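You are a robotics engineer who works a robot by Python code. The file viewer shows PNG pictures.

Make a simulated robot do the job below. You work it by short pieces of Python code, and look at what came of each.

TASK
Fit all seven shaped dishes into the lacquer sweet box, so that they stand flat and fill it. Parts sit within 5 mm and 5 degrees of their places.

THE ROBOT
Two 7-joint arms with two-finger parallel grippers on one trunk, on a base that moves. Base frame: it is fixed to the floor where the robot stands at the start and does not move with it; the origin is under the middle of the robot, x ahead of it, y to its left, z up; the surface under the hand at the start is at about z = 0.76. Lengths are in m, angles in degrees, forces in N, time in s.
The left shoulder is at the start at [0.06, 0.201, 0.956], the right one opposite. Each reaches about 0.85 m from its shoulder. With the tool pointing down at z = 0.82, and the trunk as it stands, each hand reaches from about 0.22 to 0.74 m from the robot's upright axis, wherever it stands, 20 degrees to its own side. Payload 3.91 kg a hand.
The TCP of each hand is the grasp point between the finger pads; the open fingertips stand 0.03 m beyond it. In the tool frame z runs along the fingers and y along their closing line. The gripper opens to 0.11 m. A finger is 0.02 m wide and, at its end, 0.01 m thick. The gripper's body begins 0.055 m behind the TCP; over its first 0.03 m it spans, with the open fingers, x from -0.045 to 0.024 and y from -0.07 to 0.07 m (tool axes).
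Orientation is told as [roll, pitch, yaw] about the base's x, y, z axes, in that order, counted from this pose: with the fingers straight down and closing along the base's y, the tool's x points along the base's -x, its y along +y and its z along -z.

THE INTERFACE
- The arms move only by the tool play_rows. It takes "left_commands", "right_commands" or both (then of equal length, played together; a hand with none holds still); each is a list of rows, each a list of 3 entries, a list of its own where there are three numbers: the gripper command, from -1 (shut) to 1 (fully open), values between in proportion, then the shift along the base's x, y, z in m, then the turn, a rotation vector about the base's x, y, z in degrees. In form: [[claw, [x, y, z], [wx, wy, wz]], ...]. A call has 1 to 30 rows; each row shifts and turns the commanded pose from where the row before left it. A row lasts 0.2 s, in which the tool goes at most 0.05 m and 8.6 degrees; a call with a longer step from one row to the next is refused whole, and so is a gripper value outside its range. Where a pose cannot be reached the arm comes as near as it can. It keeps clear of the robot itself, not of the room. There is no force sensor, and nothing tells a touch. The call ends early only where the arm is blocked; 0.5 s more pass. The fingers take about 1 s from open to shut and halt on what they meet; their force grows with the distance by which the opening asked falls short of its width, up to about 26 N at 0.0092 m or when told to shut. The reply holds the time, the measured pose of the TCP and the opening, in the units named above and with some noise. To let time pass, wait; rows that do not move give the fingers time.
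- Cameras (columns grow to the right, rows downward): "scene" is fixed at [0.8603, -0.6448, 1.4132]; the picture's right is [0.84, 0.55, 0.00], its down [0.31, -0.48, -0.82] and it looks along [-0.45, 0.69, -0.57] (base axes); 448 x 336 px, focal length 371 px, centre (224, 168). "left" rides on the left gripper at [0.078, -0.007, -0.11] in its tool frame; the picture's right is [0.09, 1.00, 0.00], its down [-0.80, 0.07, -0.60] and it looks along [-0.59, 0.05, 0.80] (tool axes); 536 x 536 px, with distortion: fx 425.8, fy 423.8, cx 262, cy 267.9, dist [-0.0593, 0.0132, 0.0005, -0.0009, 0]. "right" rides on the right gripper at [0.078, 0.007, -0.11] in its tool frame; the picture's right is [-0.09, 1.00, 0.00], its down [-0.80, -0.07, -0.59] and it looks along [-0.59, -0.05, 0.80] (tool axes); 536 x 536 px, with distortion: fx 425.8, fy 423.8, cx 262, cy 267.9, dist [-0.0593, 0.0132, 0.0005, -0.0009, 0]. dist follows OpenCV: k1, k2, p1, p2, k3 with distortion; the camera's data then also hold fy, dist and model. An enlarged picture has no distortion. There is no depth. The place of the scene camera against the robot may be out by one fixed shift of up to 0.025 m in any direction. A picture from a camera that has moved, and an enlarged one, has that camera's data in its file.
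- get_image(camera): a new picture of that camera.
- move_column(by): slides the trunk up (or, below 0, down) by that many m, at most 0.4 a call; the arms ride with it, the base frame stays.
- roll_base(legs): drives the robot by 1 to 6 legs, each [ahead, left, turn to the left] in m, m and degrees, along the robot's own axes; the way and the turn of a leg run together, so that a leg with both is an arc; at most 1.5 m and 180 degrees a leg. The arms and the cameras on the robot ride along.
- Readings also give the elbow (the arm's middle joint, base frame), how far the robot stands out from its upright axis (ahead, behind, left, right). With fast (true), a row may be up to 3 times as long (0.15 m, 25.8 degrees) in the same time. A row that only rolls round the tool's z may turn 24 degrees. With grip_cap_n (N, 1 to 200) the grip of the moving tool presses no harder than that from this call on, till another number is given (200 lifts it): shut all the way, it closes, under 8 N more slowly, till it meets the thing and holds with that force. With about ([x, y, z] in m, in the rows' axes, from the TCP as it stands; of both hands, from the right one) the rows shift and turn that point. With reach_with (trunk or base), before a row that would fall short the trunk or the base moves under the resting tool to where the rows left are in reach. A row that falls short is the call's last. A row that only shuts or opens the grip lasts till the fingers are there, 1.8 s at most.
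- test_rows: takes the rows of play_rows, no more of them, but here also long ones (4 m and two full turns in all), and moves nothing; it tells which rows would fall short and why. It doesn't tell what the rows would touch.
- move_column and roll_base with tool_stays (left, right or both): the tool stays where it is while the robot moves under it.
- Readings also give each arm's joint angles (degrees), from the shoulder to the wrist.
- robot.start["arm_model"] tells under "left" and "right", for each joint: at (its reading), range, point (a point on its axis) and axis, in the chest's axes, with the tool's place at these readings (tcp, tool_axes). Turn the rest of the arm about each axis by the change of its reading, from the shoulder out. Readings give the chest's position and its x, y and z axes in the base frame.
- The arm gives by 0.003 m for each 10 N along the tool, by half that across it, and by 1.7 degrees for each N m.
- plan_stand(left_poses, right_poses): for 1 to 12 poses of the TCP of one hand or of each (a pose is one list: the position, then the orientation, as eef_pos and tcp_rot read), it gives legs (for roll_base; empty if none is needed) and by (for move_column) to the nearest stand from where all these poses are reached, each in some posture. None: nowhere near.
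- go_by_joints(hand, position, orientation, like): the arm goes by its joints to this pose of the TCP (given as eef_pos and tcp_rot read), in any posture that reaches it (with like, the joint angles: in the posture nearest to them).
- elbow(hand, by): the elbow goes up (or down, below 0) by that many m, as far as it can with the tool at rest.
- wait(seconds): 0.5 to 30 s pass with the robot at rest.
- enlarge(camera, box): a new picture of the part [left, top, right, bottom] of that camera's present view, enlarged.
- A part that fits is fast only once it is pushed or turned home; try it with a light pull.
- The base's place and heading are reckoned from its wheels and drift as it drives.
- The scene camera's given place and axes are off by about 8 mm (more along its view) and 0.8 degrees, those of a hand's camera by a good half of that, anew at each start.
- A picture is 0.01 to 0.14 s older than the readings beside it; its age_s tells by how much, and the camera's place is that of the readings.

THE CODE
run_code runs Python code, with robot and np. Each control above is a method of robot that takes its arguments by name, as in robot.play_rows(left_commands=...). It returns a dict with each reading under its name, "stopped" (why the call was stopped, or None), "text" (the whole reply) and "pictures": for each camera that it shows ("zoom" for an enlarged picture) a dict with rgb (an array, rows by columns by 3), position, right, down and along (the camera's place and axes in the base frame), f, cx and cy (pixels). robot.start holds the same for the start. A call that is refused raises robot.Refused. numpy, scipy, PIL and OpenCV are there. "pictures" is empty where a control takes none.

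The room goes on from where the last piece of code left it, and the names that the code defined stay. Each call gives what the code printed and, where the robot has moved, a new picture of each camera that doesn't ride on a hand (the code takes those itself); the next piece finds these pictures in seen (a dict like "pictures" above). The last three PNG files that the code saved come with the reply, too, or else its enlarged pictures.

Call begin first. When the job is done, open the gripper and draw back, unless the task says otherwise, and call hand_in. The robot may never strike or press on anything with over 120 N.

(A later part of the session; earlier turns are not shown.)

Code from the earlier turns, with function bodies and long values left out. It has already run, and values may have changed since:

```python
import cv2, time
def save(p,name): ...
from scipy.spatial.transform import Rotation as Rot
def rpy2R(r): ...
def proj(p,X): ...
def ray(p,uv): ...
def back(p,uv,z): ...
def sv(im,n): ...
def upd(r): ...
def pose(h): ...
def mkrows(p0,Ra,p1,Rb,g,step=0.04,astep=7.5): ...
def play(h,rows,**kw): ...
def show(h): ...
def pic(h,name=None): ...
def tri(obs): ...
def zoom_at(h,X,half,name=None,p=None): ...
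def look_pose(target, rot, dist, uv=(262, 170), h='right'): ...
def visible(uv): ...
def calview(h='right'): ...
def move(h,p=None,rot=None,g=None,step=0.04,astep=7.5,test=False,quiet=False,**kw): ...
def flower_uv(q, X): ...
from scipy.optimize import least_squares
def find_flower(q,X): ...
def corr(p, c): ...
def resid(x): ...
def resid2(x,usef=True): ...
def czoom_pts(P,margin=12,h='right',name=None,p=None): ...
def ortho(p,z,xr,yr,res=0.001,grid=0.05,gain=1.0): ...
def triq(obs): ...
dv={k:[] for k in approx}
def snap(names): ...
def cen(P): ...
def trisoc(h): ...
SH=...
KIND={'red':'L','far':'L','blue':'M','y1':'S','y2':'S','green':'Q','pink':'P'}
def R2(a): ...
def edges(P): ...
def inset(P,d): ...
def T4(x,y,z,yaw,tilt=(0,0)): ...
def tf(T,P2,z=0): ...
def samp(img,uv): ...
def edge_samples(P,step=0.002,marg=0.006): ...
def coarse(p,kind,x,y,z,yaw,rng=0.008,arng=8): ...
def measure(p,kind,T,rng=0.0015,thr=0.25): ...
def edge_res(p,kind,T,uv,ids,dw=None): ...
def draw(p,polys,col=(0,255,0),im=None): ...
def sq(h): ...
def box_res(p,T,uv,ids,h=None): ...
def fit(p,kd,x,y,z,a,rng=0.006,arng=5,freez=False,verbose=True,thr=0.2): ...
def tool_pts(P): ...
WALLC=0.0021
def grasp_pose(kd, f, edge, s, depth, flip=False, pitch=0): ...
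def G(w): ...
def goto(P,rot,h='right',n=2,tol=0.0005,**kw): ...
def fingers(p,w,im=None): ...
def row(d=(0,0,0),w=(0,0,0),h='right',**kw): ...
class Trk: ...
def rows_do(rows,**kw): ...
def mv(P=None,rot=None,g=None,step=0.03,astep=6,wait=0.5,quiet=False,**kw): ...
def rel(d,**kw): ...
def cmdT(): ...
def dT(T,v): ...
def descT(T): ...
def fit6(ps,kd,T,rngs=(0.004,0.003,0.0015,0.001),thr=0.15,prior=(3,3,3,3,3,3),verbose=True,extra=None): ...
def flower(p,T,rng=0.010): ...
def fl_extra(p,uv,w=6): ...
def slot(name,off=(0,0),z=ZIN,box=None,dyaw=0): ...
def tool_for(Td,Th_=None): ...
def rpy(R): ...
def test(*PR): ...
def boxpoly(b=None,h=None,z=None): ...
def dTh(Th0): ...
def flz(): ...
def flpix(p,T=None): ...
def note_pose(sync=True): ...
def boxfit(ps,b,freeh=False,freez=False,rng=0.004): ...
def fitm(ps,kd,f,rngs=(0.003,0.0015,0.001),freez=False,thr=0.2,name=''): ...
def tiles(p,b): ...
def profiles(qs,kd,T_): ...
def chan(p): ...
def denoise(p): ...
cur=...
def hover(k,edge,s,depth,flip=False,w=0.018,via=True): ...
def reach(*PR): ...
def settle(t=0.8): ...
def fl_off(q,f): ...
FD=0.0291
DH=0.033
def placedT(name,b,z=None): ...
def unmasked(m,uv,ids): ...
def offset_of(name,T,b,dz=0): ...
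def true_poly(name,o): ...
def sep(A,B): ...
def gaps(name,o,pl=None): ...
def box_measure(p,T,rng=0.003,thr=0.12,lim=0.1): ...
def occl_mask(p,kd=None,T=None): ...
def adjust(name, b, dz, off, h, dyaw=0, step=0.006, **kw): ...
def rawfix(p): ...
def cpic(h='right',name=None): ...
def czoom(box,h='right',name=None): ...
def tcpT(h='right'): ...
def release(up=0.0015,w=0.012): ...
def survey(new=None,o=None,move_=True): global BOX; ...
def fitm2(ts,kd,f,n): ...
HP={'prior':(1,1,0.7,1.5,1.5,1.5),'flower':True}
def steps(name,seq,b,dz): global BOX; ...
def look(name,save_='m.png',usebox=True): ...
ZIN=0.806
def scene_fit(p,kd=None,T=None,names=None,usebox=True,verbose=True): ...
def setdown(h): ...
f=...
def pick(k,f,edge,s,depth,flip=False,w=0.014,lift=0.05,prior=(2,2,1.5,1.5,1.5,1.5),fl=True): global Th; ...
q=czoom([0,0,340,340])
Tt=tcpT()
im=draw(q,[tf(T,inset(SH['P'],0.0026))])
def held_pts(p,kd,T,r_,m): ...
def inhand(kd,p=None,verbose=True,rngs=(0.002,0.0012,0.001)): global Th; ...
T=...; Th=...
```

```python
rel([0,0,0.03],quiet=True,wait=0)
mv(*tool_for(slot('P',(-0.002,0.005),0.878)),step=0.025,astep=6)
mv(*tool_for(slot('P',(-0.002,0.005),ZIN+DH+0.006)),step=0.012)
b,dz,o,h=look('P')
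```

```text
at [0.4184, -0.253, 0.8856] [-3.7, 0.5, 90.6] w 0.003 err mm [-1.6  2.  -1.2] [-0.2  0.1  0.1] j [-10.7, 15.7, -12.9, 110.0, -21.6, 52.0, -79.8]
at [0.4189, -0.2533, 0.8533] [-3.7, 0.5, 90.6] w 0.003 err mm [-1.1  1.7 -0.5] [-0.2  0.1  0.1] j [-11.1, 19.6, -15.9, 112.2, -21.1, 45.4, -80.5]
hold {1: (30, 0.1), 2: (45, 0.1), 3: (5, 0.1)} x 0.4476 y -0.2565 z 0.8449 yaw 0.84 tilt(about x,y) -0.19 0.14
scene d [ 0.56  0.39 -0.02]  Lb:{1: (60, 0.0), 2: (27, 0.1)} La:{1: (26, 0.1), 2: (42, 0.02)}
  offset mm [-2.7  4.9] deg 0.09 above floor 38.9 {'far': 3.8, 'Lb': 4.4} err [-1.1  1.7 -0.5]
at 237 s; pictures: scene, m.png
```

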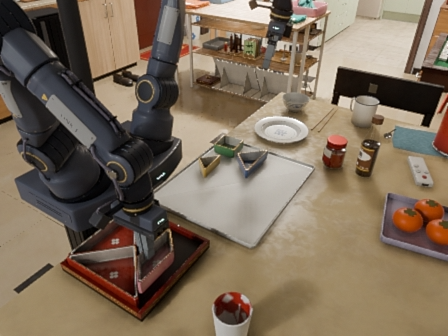

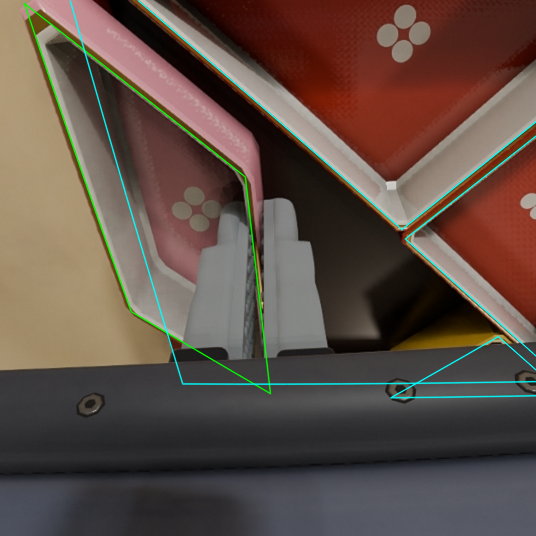

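```python
b,dz,o,h=steps('P',[((-0.002,0.005),0.018),((-0.002,0.005),0.004),((0.0,0.0005),0.002),((0.0007,-0.0027),0.0015)],b,dz)
```

```text
hold {1: (30, 0.1), 2: (45, -0.0), 3: (5, -0.0)} x 0.4486 y -0.2561 z 0.8241 yaw 0.94 tilt(about x,y) 0.21 -0.16
scene d [-0.55  0.09  0.08]  Lb:{1: (61, 0.01), 2: (21, 0.09)} La:{1: (20, 0.21), 2: (27, 0.09)} box:{1: (8, -0.41)}
  offset mm [-1.2  5. ] deg 0.11 above floor 18.1 {'far': 2.2, 'Lb': 5.6} err [2.3 0.7 0.4]
hold {1: (30, 0.1), 2: (45, 0.1), 3: (5, -0.0)} x 0.4478 y -0.2563 z 0.8099 yaw 0.86 tilt(about x,y) 0.08 -0.10
scene d [ 0.42  1.42 -0.12]  Lb:{1: (33, 0.01), 2: (18, 0.2)} La:{1: (18, 0.25), 2: (15, -0.08)} box:{1: (13, 0.11)}
  offset mm [-2.4  3.6] deg 0.14 above floor 3.9 {'far': 3.4, 'Lb': 3.8} err [ 0.  -1.3 -1.2]
hold {1: (30, 0.1), 2: (45, 0.1), 3: (5, -0.0)} x 0.4502 y -0.2595 z 0.8080 yaw 0.32 tilt(about x,y) 0.05 0.01
scene d [ 0.41 -0.93  0.1 ]  Lb:{1: (35, 0.04), 2: (17, 0.21)} La:{1: (16, 0.29), 2: (13, -0.03)} box:{1: (12, -0.05)}
  offset mm [-0.4  1.1] deg -0.49 above floor 2.0 {'far': 1.4, 'right': 6.8, 'Lb': 2.6} err [ 0.8  0.  -0.2]
hold {1: (30, 0.1), 2: (45, -0.0), 3: (6, -0.0)} x 0.4515 y -0.2633 z 0.8076 yaw 0.84 tilt(about x,y) 0.01 0.14
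scene d [-1.    0.09  0.08]  Lb:{1: (36, -0.02), 2: (17, 0.23)} La:{1: (16, 0.37), 2: (9, 0.11)} box:{1: (11, -0.11)}
  offset mm [ 1.8 -2.9] deg -0.06 above floor 1.6 {'far': -0.6, 'right': 3.0, 'Lb': 1.9} err [1.3 0.2 1. ]
at 244 s; pictures: scene, m.png
```

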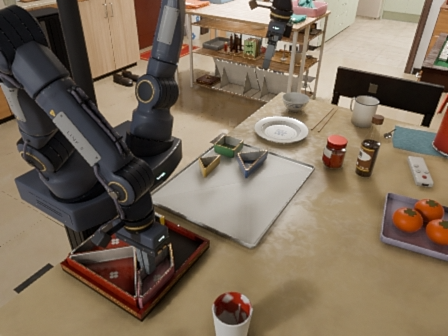

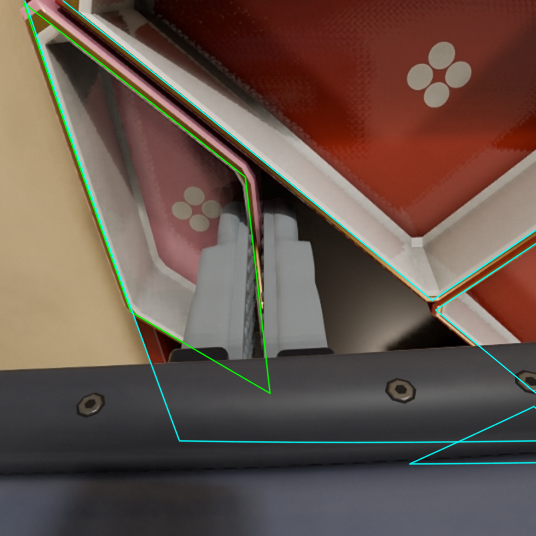

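```python
setdown(h)
release(0.0012,w=0.009)
p,ts=survey('P',o)
```

```text
setdown 0.8156 0.8156 cmd 0.8134
box [0.3686, -0.235, 0.6652, 0.7865, 0.1205] [118 114 119 117] [0.15, 0.29, 0.19, 0.22]
box [0.3686, -0.235, 0.6909, 0.7871, 0.1205] [118 114 115 117] [0.01, 0.0, -0.02, -0.0]
Lb L x 0.3673 y -0.3096 z 0.8055 yaw 91.04 n [105  73  69] res [0.0, 0.0, 0.0]
La L x 0.2944 y -0.2365 z 0.8057 yaw 1.08 n [105  71  71] res [0.01, -0.0, 0.01]
S1 S x 0.3097 y -0.1427 z 0.8063 yaw 270.91 n [42 29 29] res [0.0, -0.01, 0.0]
P P x 0.4531 y -0.2636 z 0.8053 yaw 0.51 n [50 29 45 31] res [0.0, 0.01, 0.0, 0.0]
Lb [-2.2 -1.3] 0.35 {'near': 3.9, 'far': 7.9, 'right': -0.7, 'La': 0.2, 'P': 2.0}
La [-0.9 -0.7] 0.39 {'near': -0.4, 'right': 5.0, 'left': 6.7, 'Lb': 0.2, 'S1': 1.1}
S1 [-2.8  1.3] 0.22 {'near': 3.0, 'left': -0.3, 'La': 1.1}
P [ 1.6 -2.2] -0.18 {'far': -0.5, 'right': 3.6, 'Lb': 2.0}
at 256 s; pictures: scene, m.png, t.png
```

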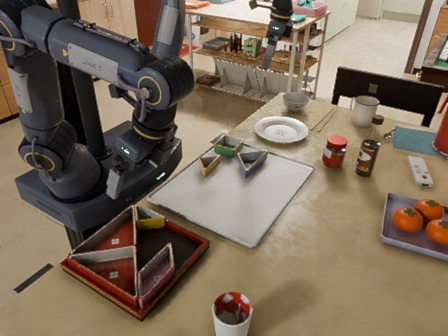

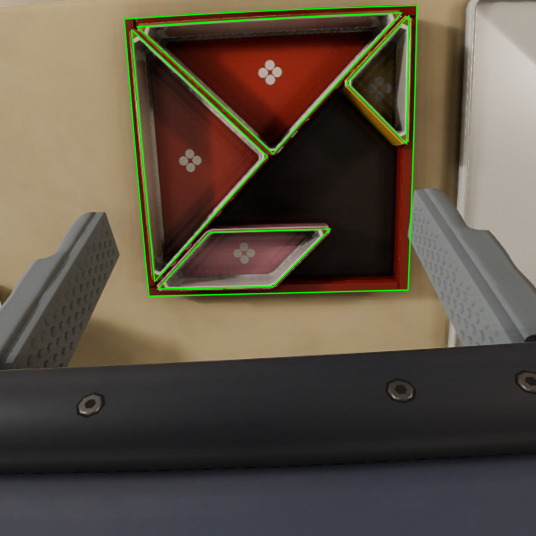

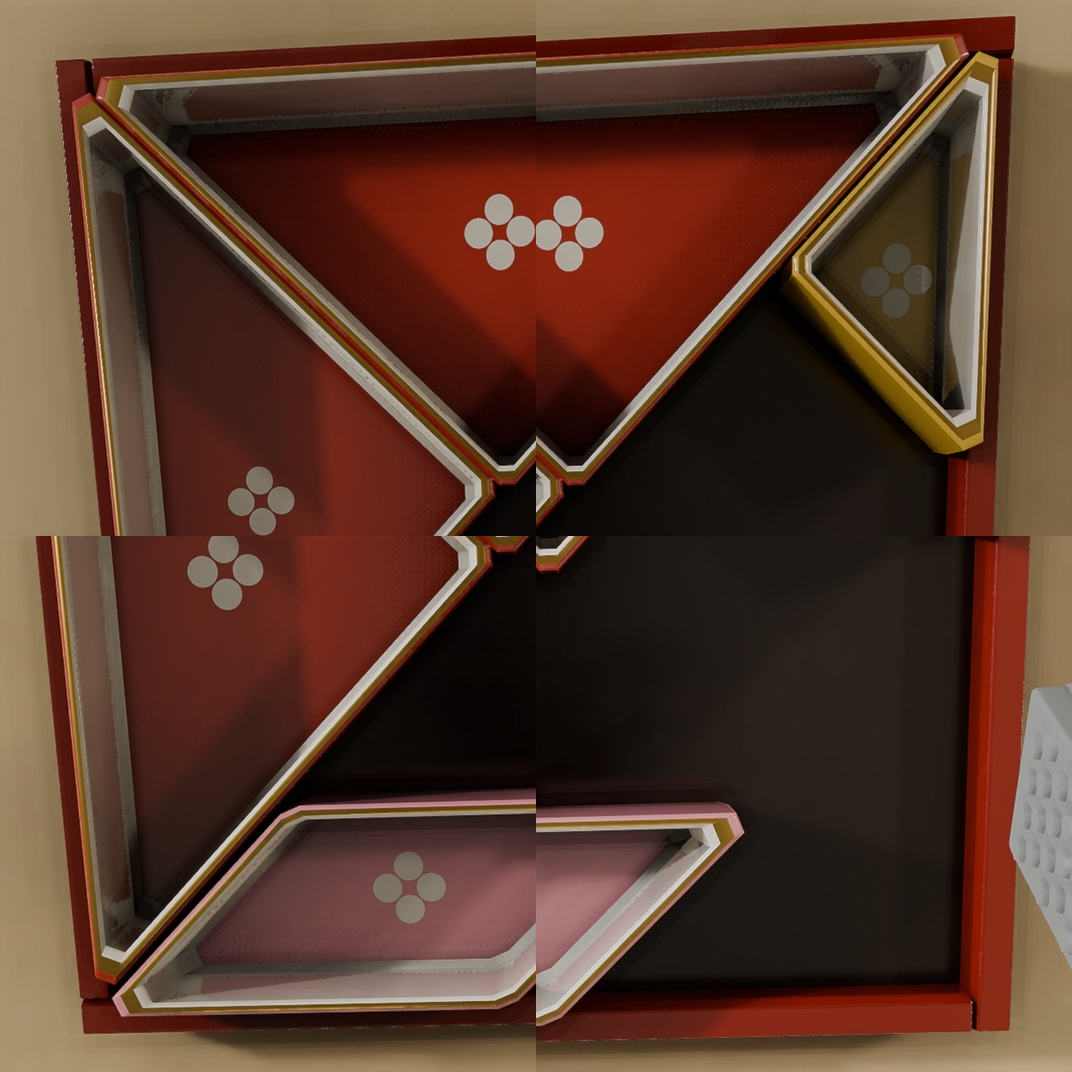

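```python
WI=0.1112
P,rot=grasp_pose('S',cur['y2'],1,0,0.019); print(P,rot)
ok=reach((P+[0,0,0.12],rot),(P,rot),(P+[0,0,0.07],rot),([0.39,-0.215,0.88],[0,0,45]),([0.39,-0.215,0.815],[0,0,45]))
if ok: f=hover('y2',1,0,0.019)
```

```text
[0.27647403 0.16934769 0.809     ] [0, 0, np.float64(49.900000000000006)]
every row is in reach
grasp [0.2765 0.1693 0.809 ] [ 0.   0.  49.9]
at [0.277, 0.1688, 0.8402] [0.2, -0.2, 49.9] w 0.0176 err mm [ 0.5 -0.5  0.2] [0.3 0.  0. ] j [-62.2, 50.0, -2.8, 96.1, -9.8, 51.6, 17.4]
S x 0.2954 y 0.1556 z 0.7980 yaw 184.74 n [31 29 29] res [0.1, 0.08, 0.09]
shift [ 0.74  1.56  0.   -0.16]
at 262 s; pictures: scene, m.png
```

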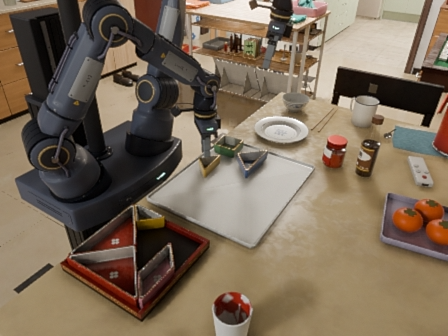

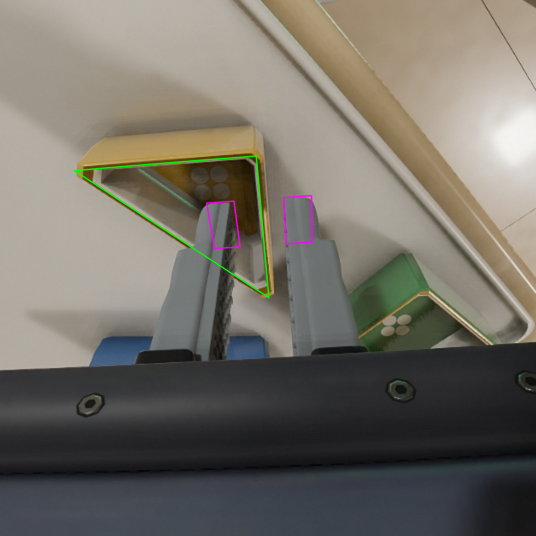

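```python
T=pick('y2',f,1,0,0.019,prior=(2,2,1.5,1,1,0.7),fl=False)
q=czoom([20,80,340,400]); p,T=inhand('S',q,rngs=(0.001,0.001)); sv(draw(q,[tf(T,inset(SH['S'],0.0026))]),'z.png')
a,b_,t,n=edges(inset(SH['S'],WALLC))[1]; print('  wall in tool',((tf(Th,np.array([a,b_])))*1000).round(1).tolist())
```

```text
at [0.2769, 0.1692, 0.8107] [0.1, -0.1, 49.9] w 0.0139 err mm [-0.4 -1.8  1.7] [0.1 0.  0.2] j [-61.7, 53.7, -3.0, 96.8, -10.2, 47.4, 17.7]
S x 0.2959 y 0.1553 z 0.7980 yaw 184.77 n [30 29 29] res [0.1, 0.1, 0.1]
fl 0.00 S x 0.2957 y 0.1552 z 0.7984 yaw -175.30 tilt(about x,y) -0.02 -0.08 {0: (22, -0.0), 1: (28, -0.01), 2: (29, 0.02)} v [-0.2 -0.1  0.4 -0.  -0.1 -0.1]
at [0.2779, 0.1706, 0.8107] [0.1, 0.0, 49.9] w 0.0031 err mm [ 0.7 -0.1  1.5] [0.  0.1 0.1] j [-61.8, 53.7, -3.0, 96.6, -10.2, 47.6, 17.8]
fl 0.00 S x 0.2962 y 0.1551 z 0.7978 yaw -175.32 tilt(about x,y) 0.04 -0.76 {0: (24, 0.0), 1: (7, -0.01), 2: (29, 0.0)} v [ 0.4 -0.1 -0.8  0.1 -0.7 -0. ]
at [0.2765, 0.1711, 0.8602] [0.1, 0.0, 49.9] w 0.0031 err mm [-0.8  0.4  0.8] [0.  0.1 0.1] j [-63.3, 48.4, -3.6, 94.4, -8.4, 55.1, 16.4]
fl 0.00 S x 0.2967 y 0.1549 z 0.8468 yaw -175.48 tilt(about x,y) 0.82 0.04 {0: (24, -0.0), 1: (7, 0.01), 2: (29, 0.0)} v [ 1.  -0.4 -1.9  1.   0.  -0.2]
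fl 0.00 S x 0.2970 y 0.1551 z 0.8465 yaw -175.54 tilt(about x,y) 0.76 0.22 {0: (24, 0.0), 1: (6, 0.01), 2: (29, -0.0)} v [ 1.3 -0.2 -2.2  0.9  0.2 -0.2]
  wall in tool [[-47.7, -1.8, 12.3], [22.9, -1.3, 12.9]]
at 269 s; pictures: scene, m.png, z.png
```

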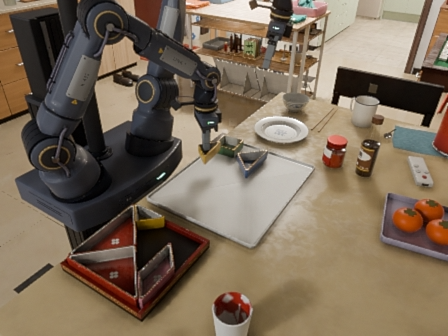

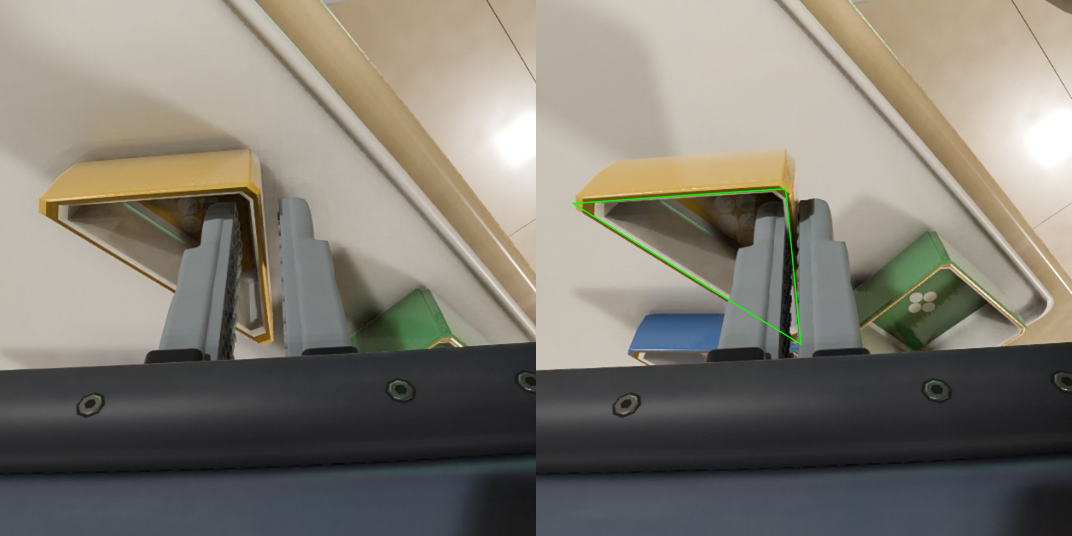

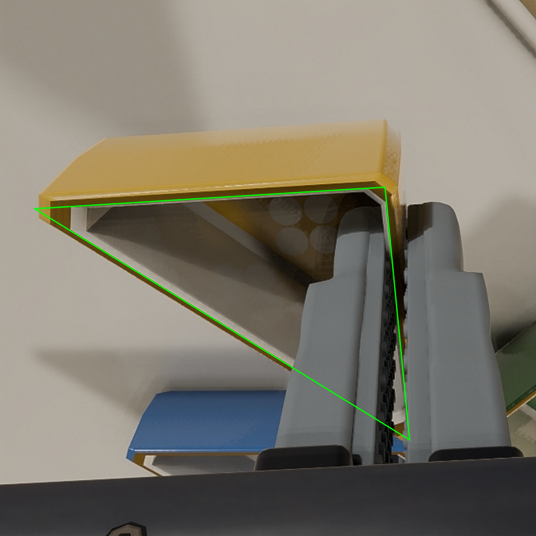

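```python
rel([0.01,0,0.03],quiet=True,wait=0)
mv(*tool_for(slot('S2',(-0.001,0.005),0.878)),step=0.025,astep=6)
mv(*tool_for(slot('S2',(-0.001,0.005),ZIN+DH+0.006)),step=0.012)
b,dz,o,h=look('S2')
```

```text
at [0.3847, -0.211, 0.8905] [-0.7, 0.4, 46.1] w 0.0031 err mm [-0.8  1.4 -0.2] [ 0.  -0.2 -0. ] j [-24.1, 14.4, -19.1, 114.7, -19.8, 55.1, -28.8]
at [0.384, -0.2115, 0.8572] [-0.7, 0.4, 46.1] w 0.0031 err mm [-1.5  0.9 -0.5] [ 0.  -0.2 -0. ] j [-23.7, 18.5, -21.6, 117.3, -19.2, 47.9, -29.9]
hold {0: (24, -0.6), 2: (29, 0.5)} x 0.4041 y -0.2294 z 0.8450 yaw -179.20 tilt(about x,y) 0.00 -0.12
scene d [ 0.34 -0.82  0.08]  Lb:{1: (43, 0.11), 2: (16, -0.1)} La:{1: (17, 0.3), 2: (50, 0.1)} S1:{0: (21, 0.4), 1: (10, 0.3), 2: (29, 0.2)} P:{1: (5, -0.11), 2: (22, -0.4), 3: (14, -0.1)} box:{1: (15, -1.0), 2: (31, -0.2)}
  offset mm [-1.4  5.9] deg 0.03 above floor 39.0 {'Lb': 6.4, 'La': 4.8, 'P': 3.8} err [-1.5  0.9 -0.5]
at 276 s; pictures: scene, m.png
```

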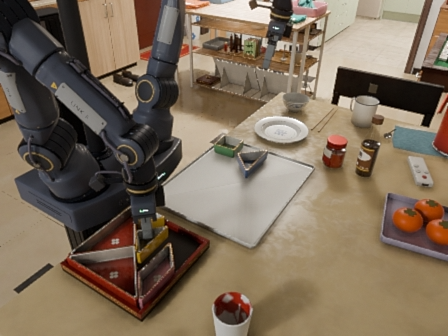

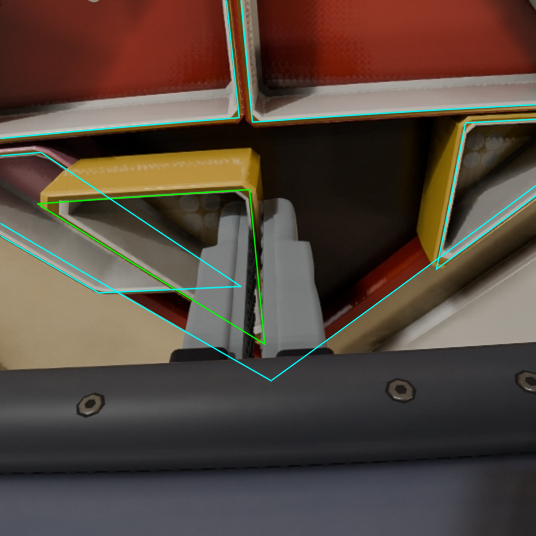

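```python
HP['prior']=(2,2,1.0,2,2,0.7)
q=czoom([20,80,340,400]); p,T=inhand('S',q,rngs=(0.0012,0.001,0.001))
a,b_,t,n=edges(inset(SH['S'],WALLC))[1]; print('  wall in tool',((tf(Th,np.array([a,b_])))*1000).round(1).tolist())
b,dz,o,h=look('S2')
b,dz,o,h=steps('S2',[((-0.001,0.005),0.02),((-0.001,0.005),0.005)],b,dz)
```

```text
fl 0.00 S x 0.4042 y -0.2297 z 0.8447 yaw -178.83 tilt(about x,y) 1.21 1.30 {0: (24, -0.0), 1: (7, 0.01), 2: (29, 0.0)} v [ 1.4 -0.6 -2.4  2.2  1.6  0.1]
  wall in tool [[-47.4, -1.8, 11.8], [23.2, -1.7, 12.3]]
hold {0: (24, -0.0), 2: (29, 0.2)} x 0.4042 y -0.2297 z 0.8447 yaw -178.83 tilt(about x,y) 1.21 1.30
scene d [ 0.34 -0.83  0.08]  Lb:{1: (43, 0.2), 2: (16, -0.1)} La:{1: (17, 0.3), 2: (50, 0.1)} S1:{0: (21, 0.4), 1: (10, 0.25), 2: (29, 0.19)} P:{1: (5, -0.11), 2: (22, -0.4), 3: (14, -0.1)} box:{1: (15, -1.0), 2: (31, -0.19)}
  offset mm [-1.3  5.6] deg 0.40 above floor 38.7 {'Lb': 6.4, 'La': 4.9, 'P': 3.4} err [-1.5  0.9 -0.5]
hold {0: (24, -0.0), 2: (29, 0.2)} x 0.4044 y -0.2301 z 0.8262 yaw -179.28 tilt(about x,y) 0.21 0.25
scene d [ 0.09 -0.73 -0.11]  Lb:{1: (39, 0.32), 2: (17, 0.37)} La:{1: (17, -0.18), 2: (44, 0.01)} S1:{0: (15, 0.14), 1: (4, 0.47), 2: (29, 0.16)} P:{3: (17, -0.38)} box:{2: (30, -0.4)}
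  offset mm [-1.2  6. ] deg 0.06 above floor 20.2 {'Lb': 6.6, 'La': 5.1, 'P': 3.5} err [-0.5  1.6  2.7]
hold {0: (24, -0.0), 2: (29, 0.1)} x 0.4043 y -0.2311 z 0.8112 yaw -179.36 tilt(about x,y) -0.17 -0.04
scene d [0.1  0.01 0.05]  Lb:{1: (4, 0.41), 2: (17, -0.11)} La:{1: (18, 0.21), 2: (40, 0.1)} S1:{0: (11, 0.49), 2: (29, 0.2)} P:{2: (14, -0.59), 3: (16, 0.01)} box:{1: (8, -1.35), 2: (17, -0.1)}
  offset mm [-1.5  5. ] deg -0.07 above floor 5.2 {'Lb': 5.6, 'La': 4.8, 'P': 3.9} err [-3.2  0.3  1.4]
at 279 s; pictures: scene, m.png
```

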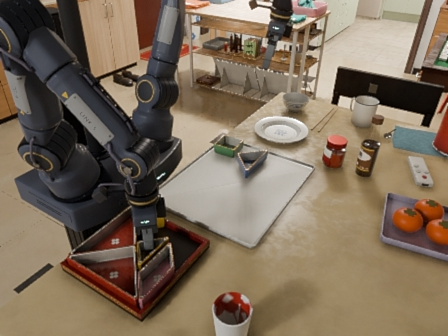

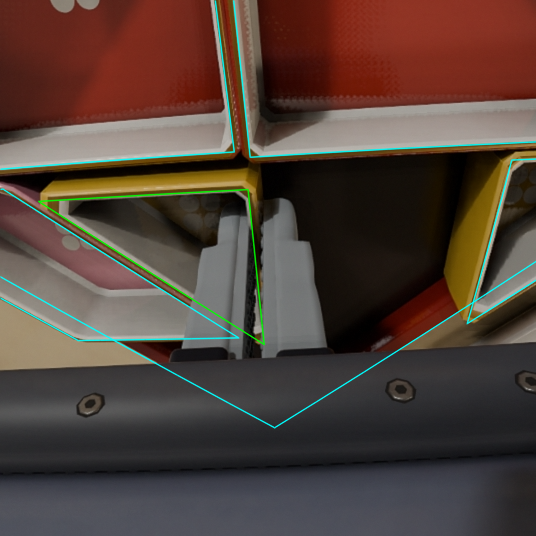

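```python
b,dz,o,h=steps('S2',[((0.0,0.001),0.003),((0.0006,-0.0013),0.002)],b,dz)
if abs(o[0]-0.0006)<0.0012 and abs(o[1]+0.0013)<0.0012:
    setdown(h); release(0.0012,w=0.010); p,ts=survey('S2',o)
```

```text
hold {0: (24, -0.0), 2: (29, 0.2)} x 0.4057 y -0.2349 z 0.8089 yaw -179.27 tilt(about x,y) -0.12 0.12
scene d [-1.15  0.79  0.09]  Lb:{2: (18, -0.19)} La:{1: (19, 0.29), 2: (37, 0.12)} S1:{2: (29, -0.02)} P:{2: (17, -0.4), 3: (14, -0.03)} box:{1: (5, -1.1), 2: (14, 0.12)}
  offset mm [1.  0.3] deg -0.07 above floor 2.9 {'Lb': 4.0, 'La': 7.2, 'P': 1.4} err [-1.   1.5 -0.5]
hold {0: (24, -0.0), 2: (29, 0.2)} x 0.4051 y -0.2365 z 0.8082 yaw -179.42 tilt(about x,y) 0.08 -0.30
scene d [ 0.31  0.26 -0.17]  Lb:{2: (18, -0.1)} La:{1: (20, 0.2), 2: (37, 0.09)} S1:{0: (7, 0.6), 2: (29, 0.1)} P:{0: (29, 0.0), 2: (17, -0.3), 3: (13, 0.1)} box:{2: (13, -0.1)}
  offset mm [ 0.1 -1.4] deg -0.05 above floor 2.2 {'Lb': 2.2, 'La': 6.4, 'P': 2.3} err [-1.3  0.6  0.6]
setdown 0.8192 0.8172 cmd 0.8165
box [0.3674, -0.2331, 0.7205, 0.7865, 0.1205] [116 114 101 116] [0.02, 0.12, -0.0, 0.09]
box [0.3674, -0.233, 0.7301, 0.7867, 0.1205] [116 114 100 116] [0.01, 0.08, -0.04, 0.06]
Lb L x 0.3662 y -0.3077 z 0.8050 yaw 91.08 n [103  73  70] res [0.0, 0.01, 0.0]
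La L x 0.2932 y -0.2347 z 0.8053 yaw 1.12 n [104  72  68] res [0.0, 0.0, 0.01]
S1 S x 0.3084 y -0.1409 z 0.8061 yaw 270.95 n [42 29 29] res [-0.0, -0.01, 0.0]
P P x 0.4519 y -0.2617 z 0.8047 yaw 0.53 n [49 29 45 29] res [0.0, 0.01, 0.0, 0.0]
S2 S x 0.4029 y -0.2341 z 0.8029 yaw 180.69 n [46 29 31] res [-0.0, -0.0, -0.0]
Lb [-2.2 -1.3] 0.35 {'near': 4.3, 'right': -0.3, 'La': 0.3, 'P': 2.0, 'S2': 1.2}
La [-0.9 -0.7] 0.39 {'near': 0.0, 'right': 5.4, 'left': 7.2, 'Lb': 0.3, 'S1': 1.1, 'S2': 5.0}
S1 [-2.8  1.2] 0.22 {'near': 3.4, 'left': 0.2, 'La': 1.1}
P [ 1.7 -2.2] -0.2 {'far': -0.1, 'right': 4.0, 'Lb': 2.0, 'S2': 3.6}
S2 [-1.2 -1.5] -0.04 {'Lb': 1.2, 'La': 5.0, 'P': 3.6}
at 293 s; pictures: scene, m.png, t.png
```

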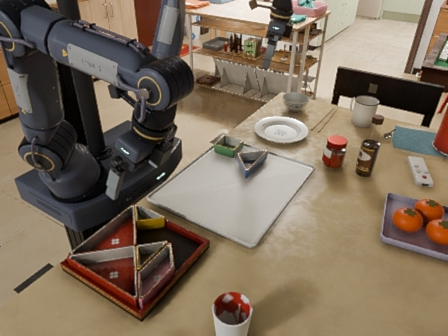

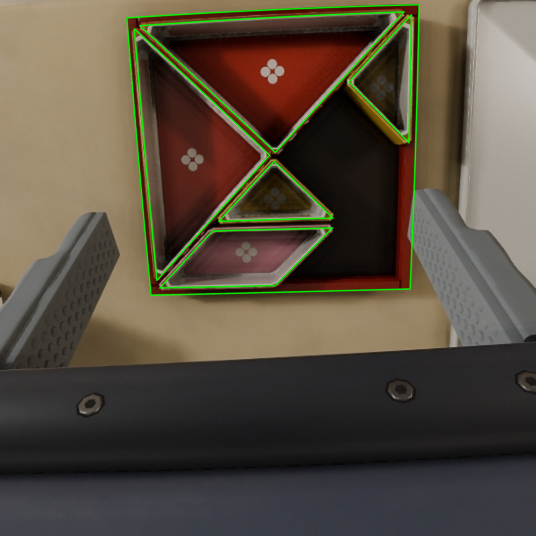

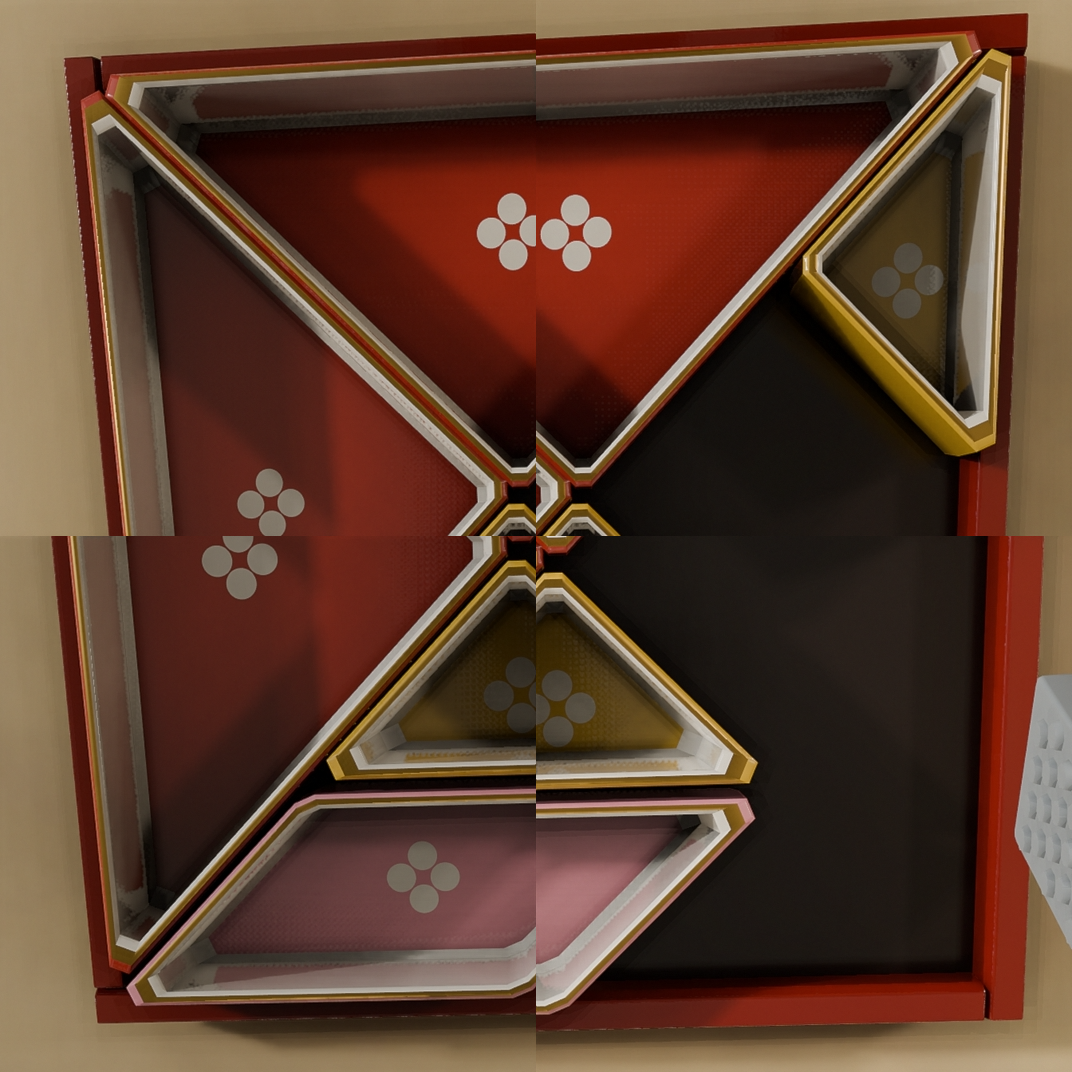

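```python
P,rot=grasp_pose('Q',cur['green'],1,0,0.019,True); print(P,rot)
ok=reach((P+[0,0,0.12],rot),(P,rot),(P+[0,0,0.07],rot),([0.395,-0.15,0.88],[0,0,135]),([0.395,-0.15,0.815],[0,0,135]))
if ok: f=hover('green',1,0,0.019,True)
```

```text
[0.32265255 0.29218735 0.809     ] [0, 0, np.float64(94.97000000000003)]
every row is in reach
grasp [0.3227 0.2922 0.809 ] [ 0.  0. 95.]
at [0.3207, 0.2943, 0.8395] [0.1, -0.1, 95.0] w 0.0176 err mm [-2.   2.1 -0.5] [0.1 0.1 0. ] j [-60.0, 70.2, 4.5, 59.7, -14.3, 68.7, -25.4]
Q x 0.2864 y 0.2883 z 0.7980 yaw 5.81 n [31  4  0 31] res [-0.02, 0.87, None, 0.03]
shift [ 0.4  -0.74  0.    0.84]
at 300 s; pictures: scene, m.png
```

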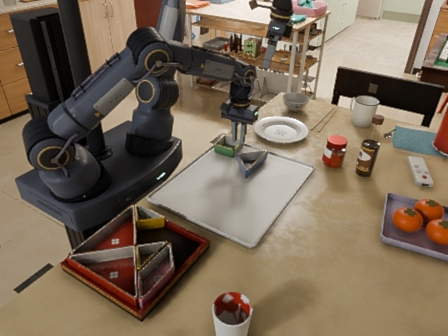

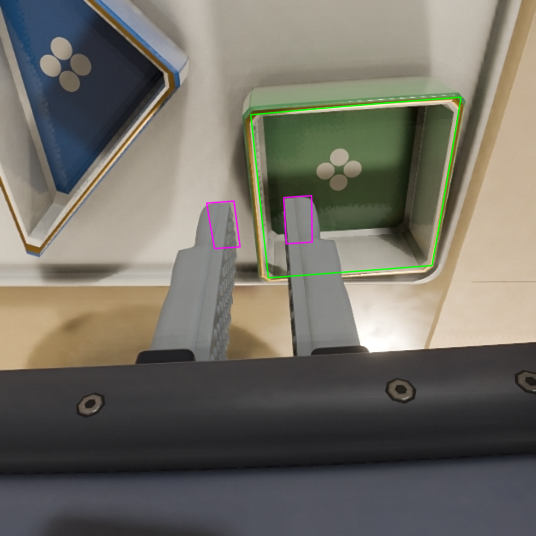

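```python
q=czoom([225,60,485,320])
for s0 in (cur['green'],cur['green']+[0,0.002,0,0]):
    f=fitm([q],'Q',s0,rngs=(0.002,0.0015,0.001),thr=0.12); f=fitm([q],'Q',f,rngs=(0.001,0.001),thr=0.12,freez=True)
sv(draw(q,[tf(T4(*f),inset(SH['Q'],0.0026))]),'z.png')
```

```text
Q x 0.2867 y 0.2885 z 0.7980 yaw 5.77 n [31 20  2 31] res [0.04, 0.61, 0.58, 0.32]
 Q x 0.2873 y 0.2879 z 0.8003 yaw 5.60 n [31 13 18 31] res [0.03, -0.03, 0.04, -0.28]
 Q x 0.2862 y 0.2917 z 0.7980 yaw 6.82 n [ 0 14 17 31] res [None, 0.49, -0.03, 0.12]
 Q x 0.2868 y 0.2903 z 0.7996 yaw 6.22 n [ 0  9 18 31] res [None, -0.02, 0.02, 0.08]
at 300 s; pictures: z.png
```

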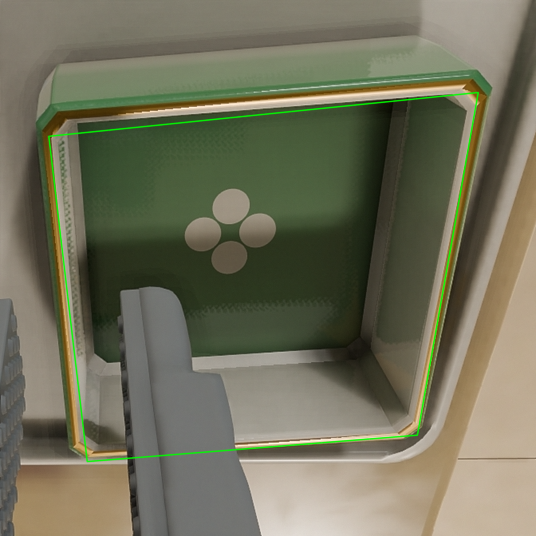

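```python
T=T4(0.2873,0.2879,0.8003,5.4)
uv,sc=flower(q,T); print(sc)
for i in range(2): T=fit6(q,'Q',T,rngs=(0.002,0.0015,0.001),thr=0.1,prior=(8,8,8,8,8,8),extra=fl_extra(q,uv,1))
uv_,ids=measure(q,'Q',T,0.001,0.1); e=edge_res(q,'Q',T,uv_,ids); print([np.median(e[ids==i]).round(2) for i in set(ids)])
sv(draw(q,[tf(T,inset(SH['Q'],0.0026))]),'z.png')
for q2 in dv['green']:
    T2=T4(0.286,0.289,0.7995,5.0); uv2,sc=flower(q2,T2)
    for i in range(2): T2=fit6(q2,'Q',T2,rngs=(0.002,0.0015,0.001),thr=0.1,prior=(8,8,8,8,8,8),extra=fl_extra(q2,uv2,1))
z3=robot.enlarge(camera='scene',box=[195,115,275,175]); save(z3['pictures']['zoom'],'z3.png')
```

```text
0.962394654750824
Q x 0.2882 y 0.2877 z 0.8017 yaw 5.47 tilt(about x,y) 1.31 0.87 n [31 31 19 31] mad 0.12
Q x 0.2882 y 0.2877 z 0.8016 yaw 5.44 tilt(about x,y) 1.40 0.84 n [31 31 20 31] mad 0.11
[np.float64(0.0), np.float64(0.0), np.float64(-0.0), np.float64(0.0)]
Q x 0.2853 y 0.2902 z 0.7978 yaw 4.87 tilt(about x,y) 1.00 -0.22 n [31 31 31 31] mad 0.03
Q x 0.2853 y 0.2902 z 0.7978 yaw 4.89 tilt(about x,y) 0.98 -0.16 n [31 31 31 31] mad 0.01
Q x 0.2867 y 0.2885 z 0.7993 yaw 4.97 tilt(about x,y) 0.93 0.15 n [31 31 31 31] mad 0.05
Q x 0.2867 y 0.2885 z 0.7991 yaw 4.95 tilt(about x,y) 1.11 0.13 n [31 31 31 31] mad 0.05
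at 300 s; pictures: z.png, z3.png
```

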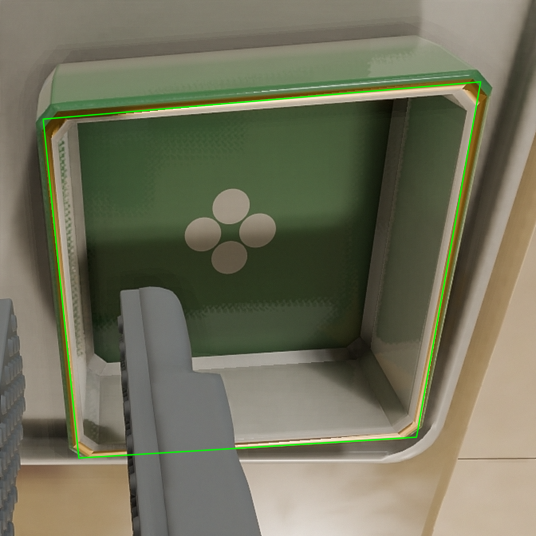

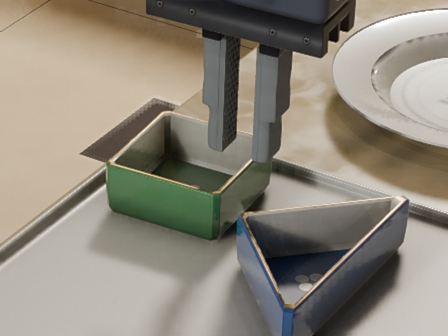

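```python
f=np.array([0.2878,0.2880,0.7995,5.1])
P,rot=grasp_pose('Q',f,1,0,0.019,True)
mv(P+[0,0,0.027],rot,g=G(0.016),step=0.01,quiet=True); mv(P,rot,step=0.008)
pa=cpic(); HP['Th0']=Th=np.linalg.inv(tcpT())@T4(*f,(1.0,0)); HP['prior']=(2,2,1.5,1.5,1.5,1); HP['flower']=True
inhand('Q',pa)
mv(g=-1,wait=0.6); pb,T=inhand('Q')
rel([0,0,0.05],step=0.01); HP['prior']=(2,2,1.5,2,3,1)
pc,T=inhand('Q')
q=czoom([230,70,536,376]); p,T=inhand('Q',q,rngs=(0.0015,0.001,0.001))
a,b_,t,n=edges(inset(SH['Q'],WALLC))[1]; print('  wall in tool',((tf(Th,np.array([a,b_])))*1000).round(1).tolist())
sv(np.hstack([pa['rgb'],draw(q,[tf(T,inset(SH['Q'],0.0026))])]),'m.png')
```

```text
at [0.3219, 0.2911, 0.811] [0.1, -0.1, 94.9] w 0.0159 err mm [-2.5 -0.2  0.5] [ 0.1  0.1 -0.2] j [-59.4, 72.3, 4.2, 61.2, -14.8, 65.0, -25.2]
fl 0.90 Q x 0.2878 y 0.2879 z 0.8015 yaw 5.06 tilt(about x,y) 0.49 0.30 {0: (31, 0.0), 1: (31, 0.01), 2: (4, -0.05), 3: (31, 0.01)} v [-0.  -0.1  2.  -0.5  0.3 -0. ]
at [0.3232, 0.2903, 0.811] [0.1, 0.0, 94.9] w 0.0031 err mm [-0.9 -1.   0.4] [-0.   0.1 -0.2] j [-59.4, 72.4, 4.2, 61.0, -14.8, 65.2, -25.2]
fl 0.90 Q x 0.2879 y 0.2880 z 0.8004 yaw 5.13 tilt(about x,y) 1.19 0.02 {0: (31, -0.01), 1: (14, -0.0), 2: (3, 0.1), 3: (31, 0.01)} v [ 0.2  0.1  0.8  0.2 -0.   0.1]
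at [0.3236, 0.2928, 0.8606] [0.1, 0.0, 94.9] w 0.0031 err mm [-0.4  1.7 -0. ] [-0.   0.1 -0.2] j [-60.1, 68.8, 4.8, 58.3, -14.4, 71.5, -25.6]
fl 0.92 Q x 0.2869 y 0.2882 z 0.8474 yaw 5.60 tilt(about x,y) 0.33 -2.18 {0: (31, 0.01), 1: (13, 0.01), 2: (9, -0.04), 3: (31, 0.09)} v [-0.7  0.1 -2.1 -0.6 -2.2  0.4]
fl 0.95 Q x 0.2867 y 0.2882 z 0.8476 yaw 5.66 tilt(about x,y) 0.46 -2.76 {0: (31, -0.01), 1: (13, 0.0), 2: (19, -0.02), 3: (31, 0.09)} v [-0.9  0.1 -2.  -0.5 -2.8  0.5]
  wall in tool [[36.3, 0.1, 11.3], [-37.3, 1.1, 11.2]]
at 307 s; pictures: scene, m.png
```

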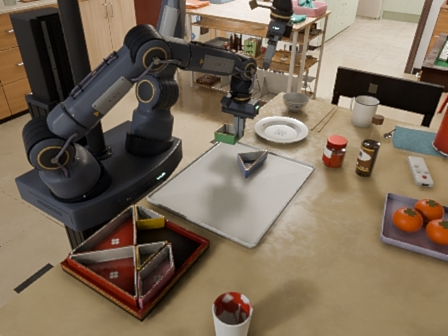

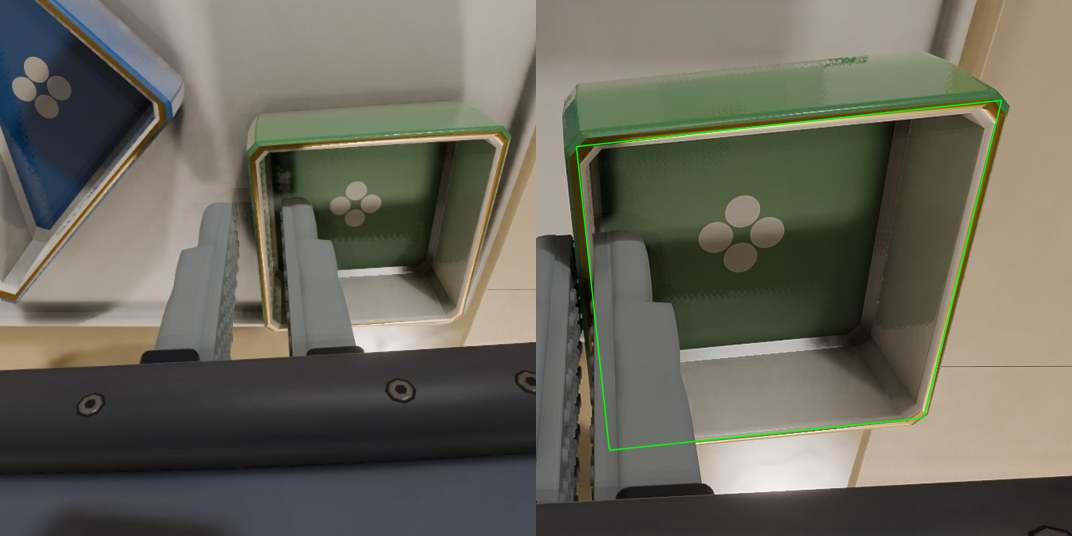

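```python
print(gaps('Q',[0.0,0.0018,0]),gaps('Q',[-0.0018,0.0,0]))
rel([0.01,-0.01,0.03],quiet=True,wait=0)
mv(*tool_for(slot('Q',(0.0,0.0018),0.878)),step=0.025,astep=6)
mv(*tool_for(slot('Q',(0.0,0.0018),ZIN+DH+0.006)),step=0.012)
q=czoom([230,70,536,376]); p,T=inhand('Q',q,rngs=(0.0012,0.001,0.001))
a,b_,t,n=edges(inset(SH['Q'],WALLC))[1]; print('  wall in tool',((tf(Th,np.array([a,b_])))*1000).round(1).tolist())
b,dz,o,h=look('Q'); sv(draw(q,[tf(T,inset(SH['Q'],0.0026))]),'z.png')
```

```text
{'left': 2.1, 'La': 2.8, 'S1': 2.3, 'S2': 2.2} {'left': 3.9, 'Lb': 6.7, 'La': 0.3, 'S1': 2.3, 'S2': 2.2}
at [0.3929, -0.1486, 0.8878] [3.0, -0.1, 134.7] w 0.0031 err mm [-0.6  0.8 -1.4] [ 0.   0.3 -0.3] j [-12.9, 20.9, 4.9, 110.5, -25.6, 60.5, -101.6]
at [0.3935, -0.1499, 0.8555] [2.6, -0.2, 135.2] w 0.0031 err mm [-0.  -0.5 -0.7] [0.4 0.1 0.2] j [-11.7, 24.2, 3.9, 113.2, -27.7, 54.0, -100.8]
fl 0.90 Q x 0.3666 y -0.1758 z 0.8444 yaw 45.44 tilt(about x,y) 0.21 -0.06 {0: (31, -0.01), 1: (13, 0.0), 2: (18, 0.02), 3: (31, 0.0)} v [-1.1  0.  -2.2  1.3 -2.5 -0. ]
  wall in tool [[36.1, 0.3, 11.6], [-37.5, 0.5, 11.6]]
hold {0: (31, 0.1), 1: (4, 0.1), 2: (18, -0.0), 3: (31, -0.0)} x 0.3666 y -0.1758 z 0.8444 yaw 45.44 tilt(about x,y) 0.21 -0.06
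scene d [ 0.85 -1.11  0.02]  Lb:{1: (8, -0.14), 2: (8, 0.06)} La:{1: (9, 0.04), 2: (9, -0.46)} S1:{0: (12, 0.59), 1: (9, 0.46)} P:{0: (9, -0.21), 3: (6, 0.17)} S2:{0: (13, -0.08), 1: (28, 0.1), 2: (8, 0.14)} box:{1: (18, 0.46), 2: (38, 0.0)}
  offset mm [-0.9  3.4] deg -0.31 above floor 38.4 {'left': 0.5, 'La': 3.1, 'S1': 0.3, 'S2': 3.9} err [-0.  -0.5 -0.7]
at 314 s; pictures: scene, m.png, z.png
```

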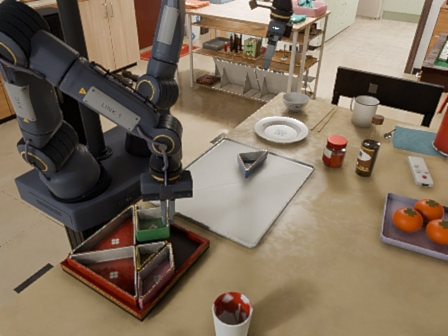

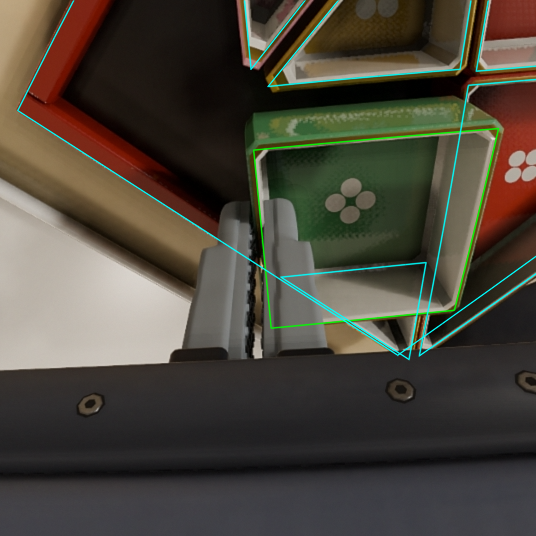

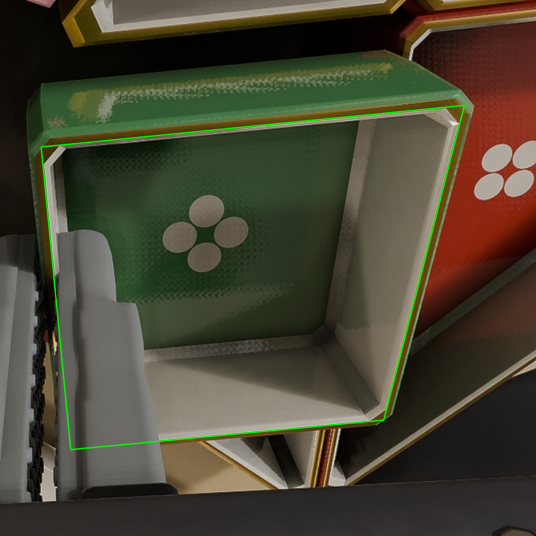

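```python
b,dz,o,h=steps('Q',[((0.0002,0.0013),0.036),((0.0002,0.0013),0.0345)],b,dz)
if min(gaps('Q',o).values())>1.2:
    b,dz,o,h=steps('Q',[((0.0002,0.0013),0.029),((0.0002,0.0013),0.019)],b,dz)
```

```text
hold {0: (31, 0.1), 1: (4, 0.1), 2: (18, -0.0), 3: (31, -0.0)} x 0.3675 y -0.1778 z 0.8422 yaw 45.41 tilt(about x,y) -0.55 0.16
scene d [-0.59 -0.2  -0.11]  Lb:{1: (9, -0.0), 2: (8, 0.06)} La:{1: (9, 0.04), 2: (9, -0.41)} S1:{0: (10, 0.42), 1: (8, 0.41)} P:{0: (11, -0.14), 3: (8, 0.3)} S2:{0: (15, -0.05), 1: (29, 0.2), 2: (9, 0.0)} box:{1: (20, 0.25), 2: (38, -0.08)}
  offset mm [0.5 1.6] deg -0.23 above floor 36.2 {'left': 2.3, 'La': 2.9, 'S1': 2.6, 'S2': 1.7} err [-0.2  0.4 -1. ]
hold {0: (31, 0.1), 1: (4, 0.1), 2: (18, -0.0), 3: (31, -0.0)} x 0.3675 y -0.1783 z 0.8405 yaw 45.99 tilt(about x,y) 0.15 -0.01
scene d [-0.1  -0.1   0.08]  Lb:{1: (10, 0.28), 2: (7, 0.02)} La:{0: (18, 0.83), 1: (8, 0.08), 2: (9, -0.12)} S1:{0: (7, 0.3), 1: (8, 0.22)} P:{0: (11, -0.27), 3: (9, 0.38)} S2:{0: (15, 0.07), 1: (28, 0.12), 2: (10, -0.28)} box:{1: (19, 0.17), 2: (38, -0.19)}
  offset mm [0.7 1.1] deg 0.26 above floor 34.5 {'left': 2.8, 'Lb': 7.8, 'La': 3.0, 'S1': 3.3, 'S2': 1.1} err [ 1.  -1.3  0.8]
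at 316 s; pictures: scene, m.png
```

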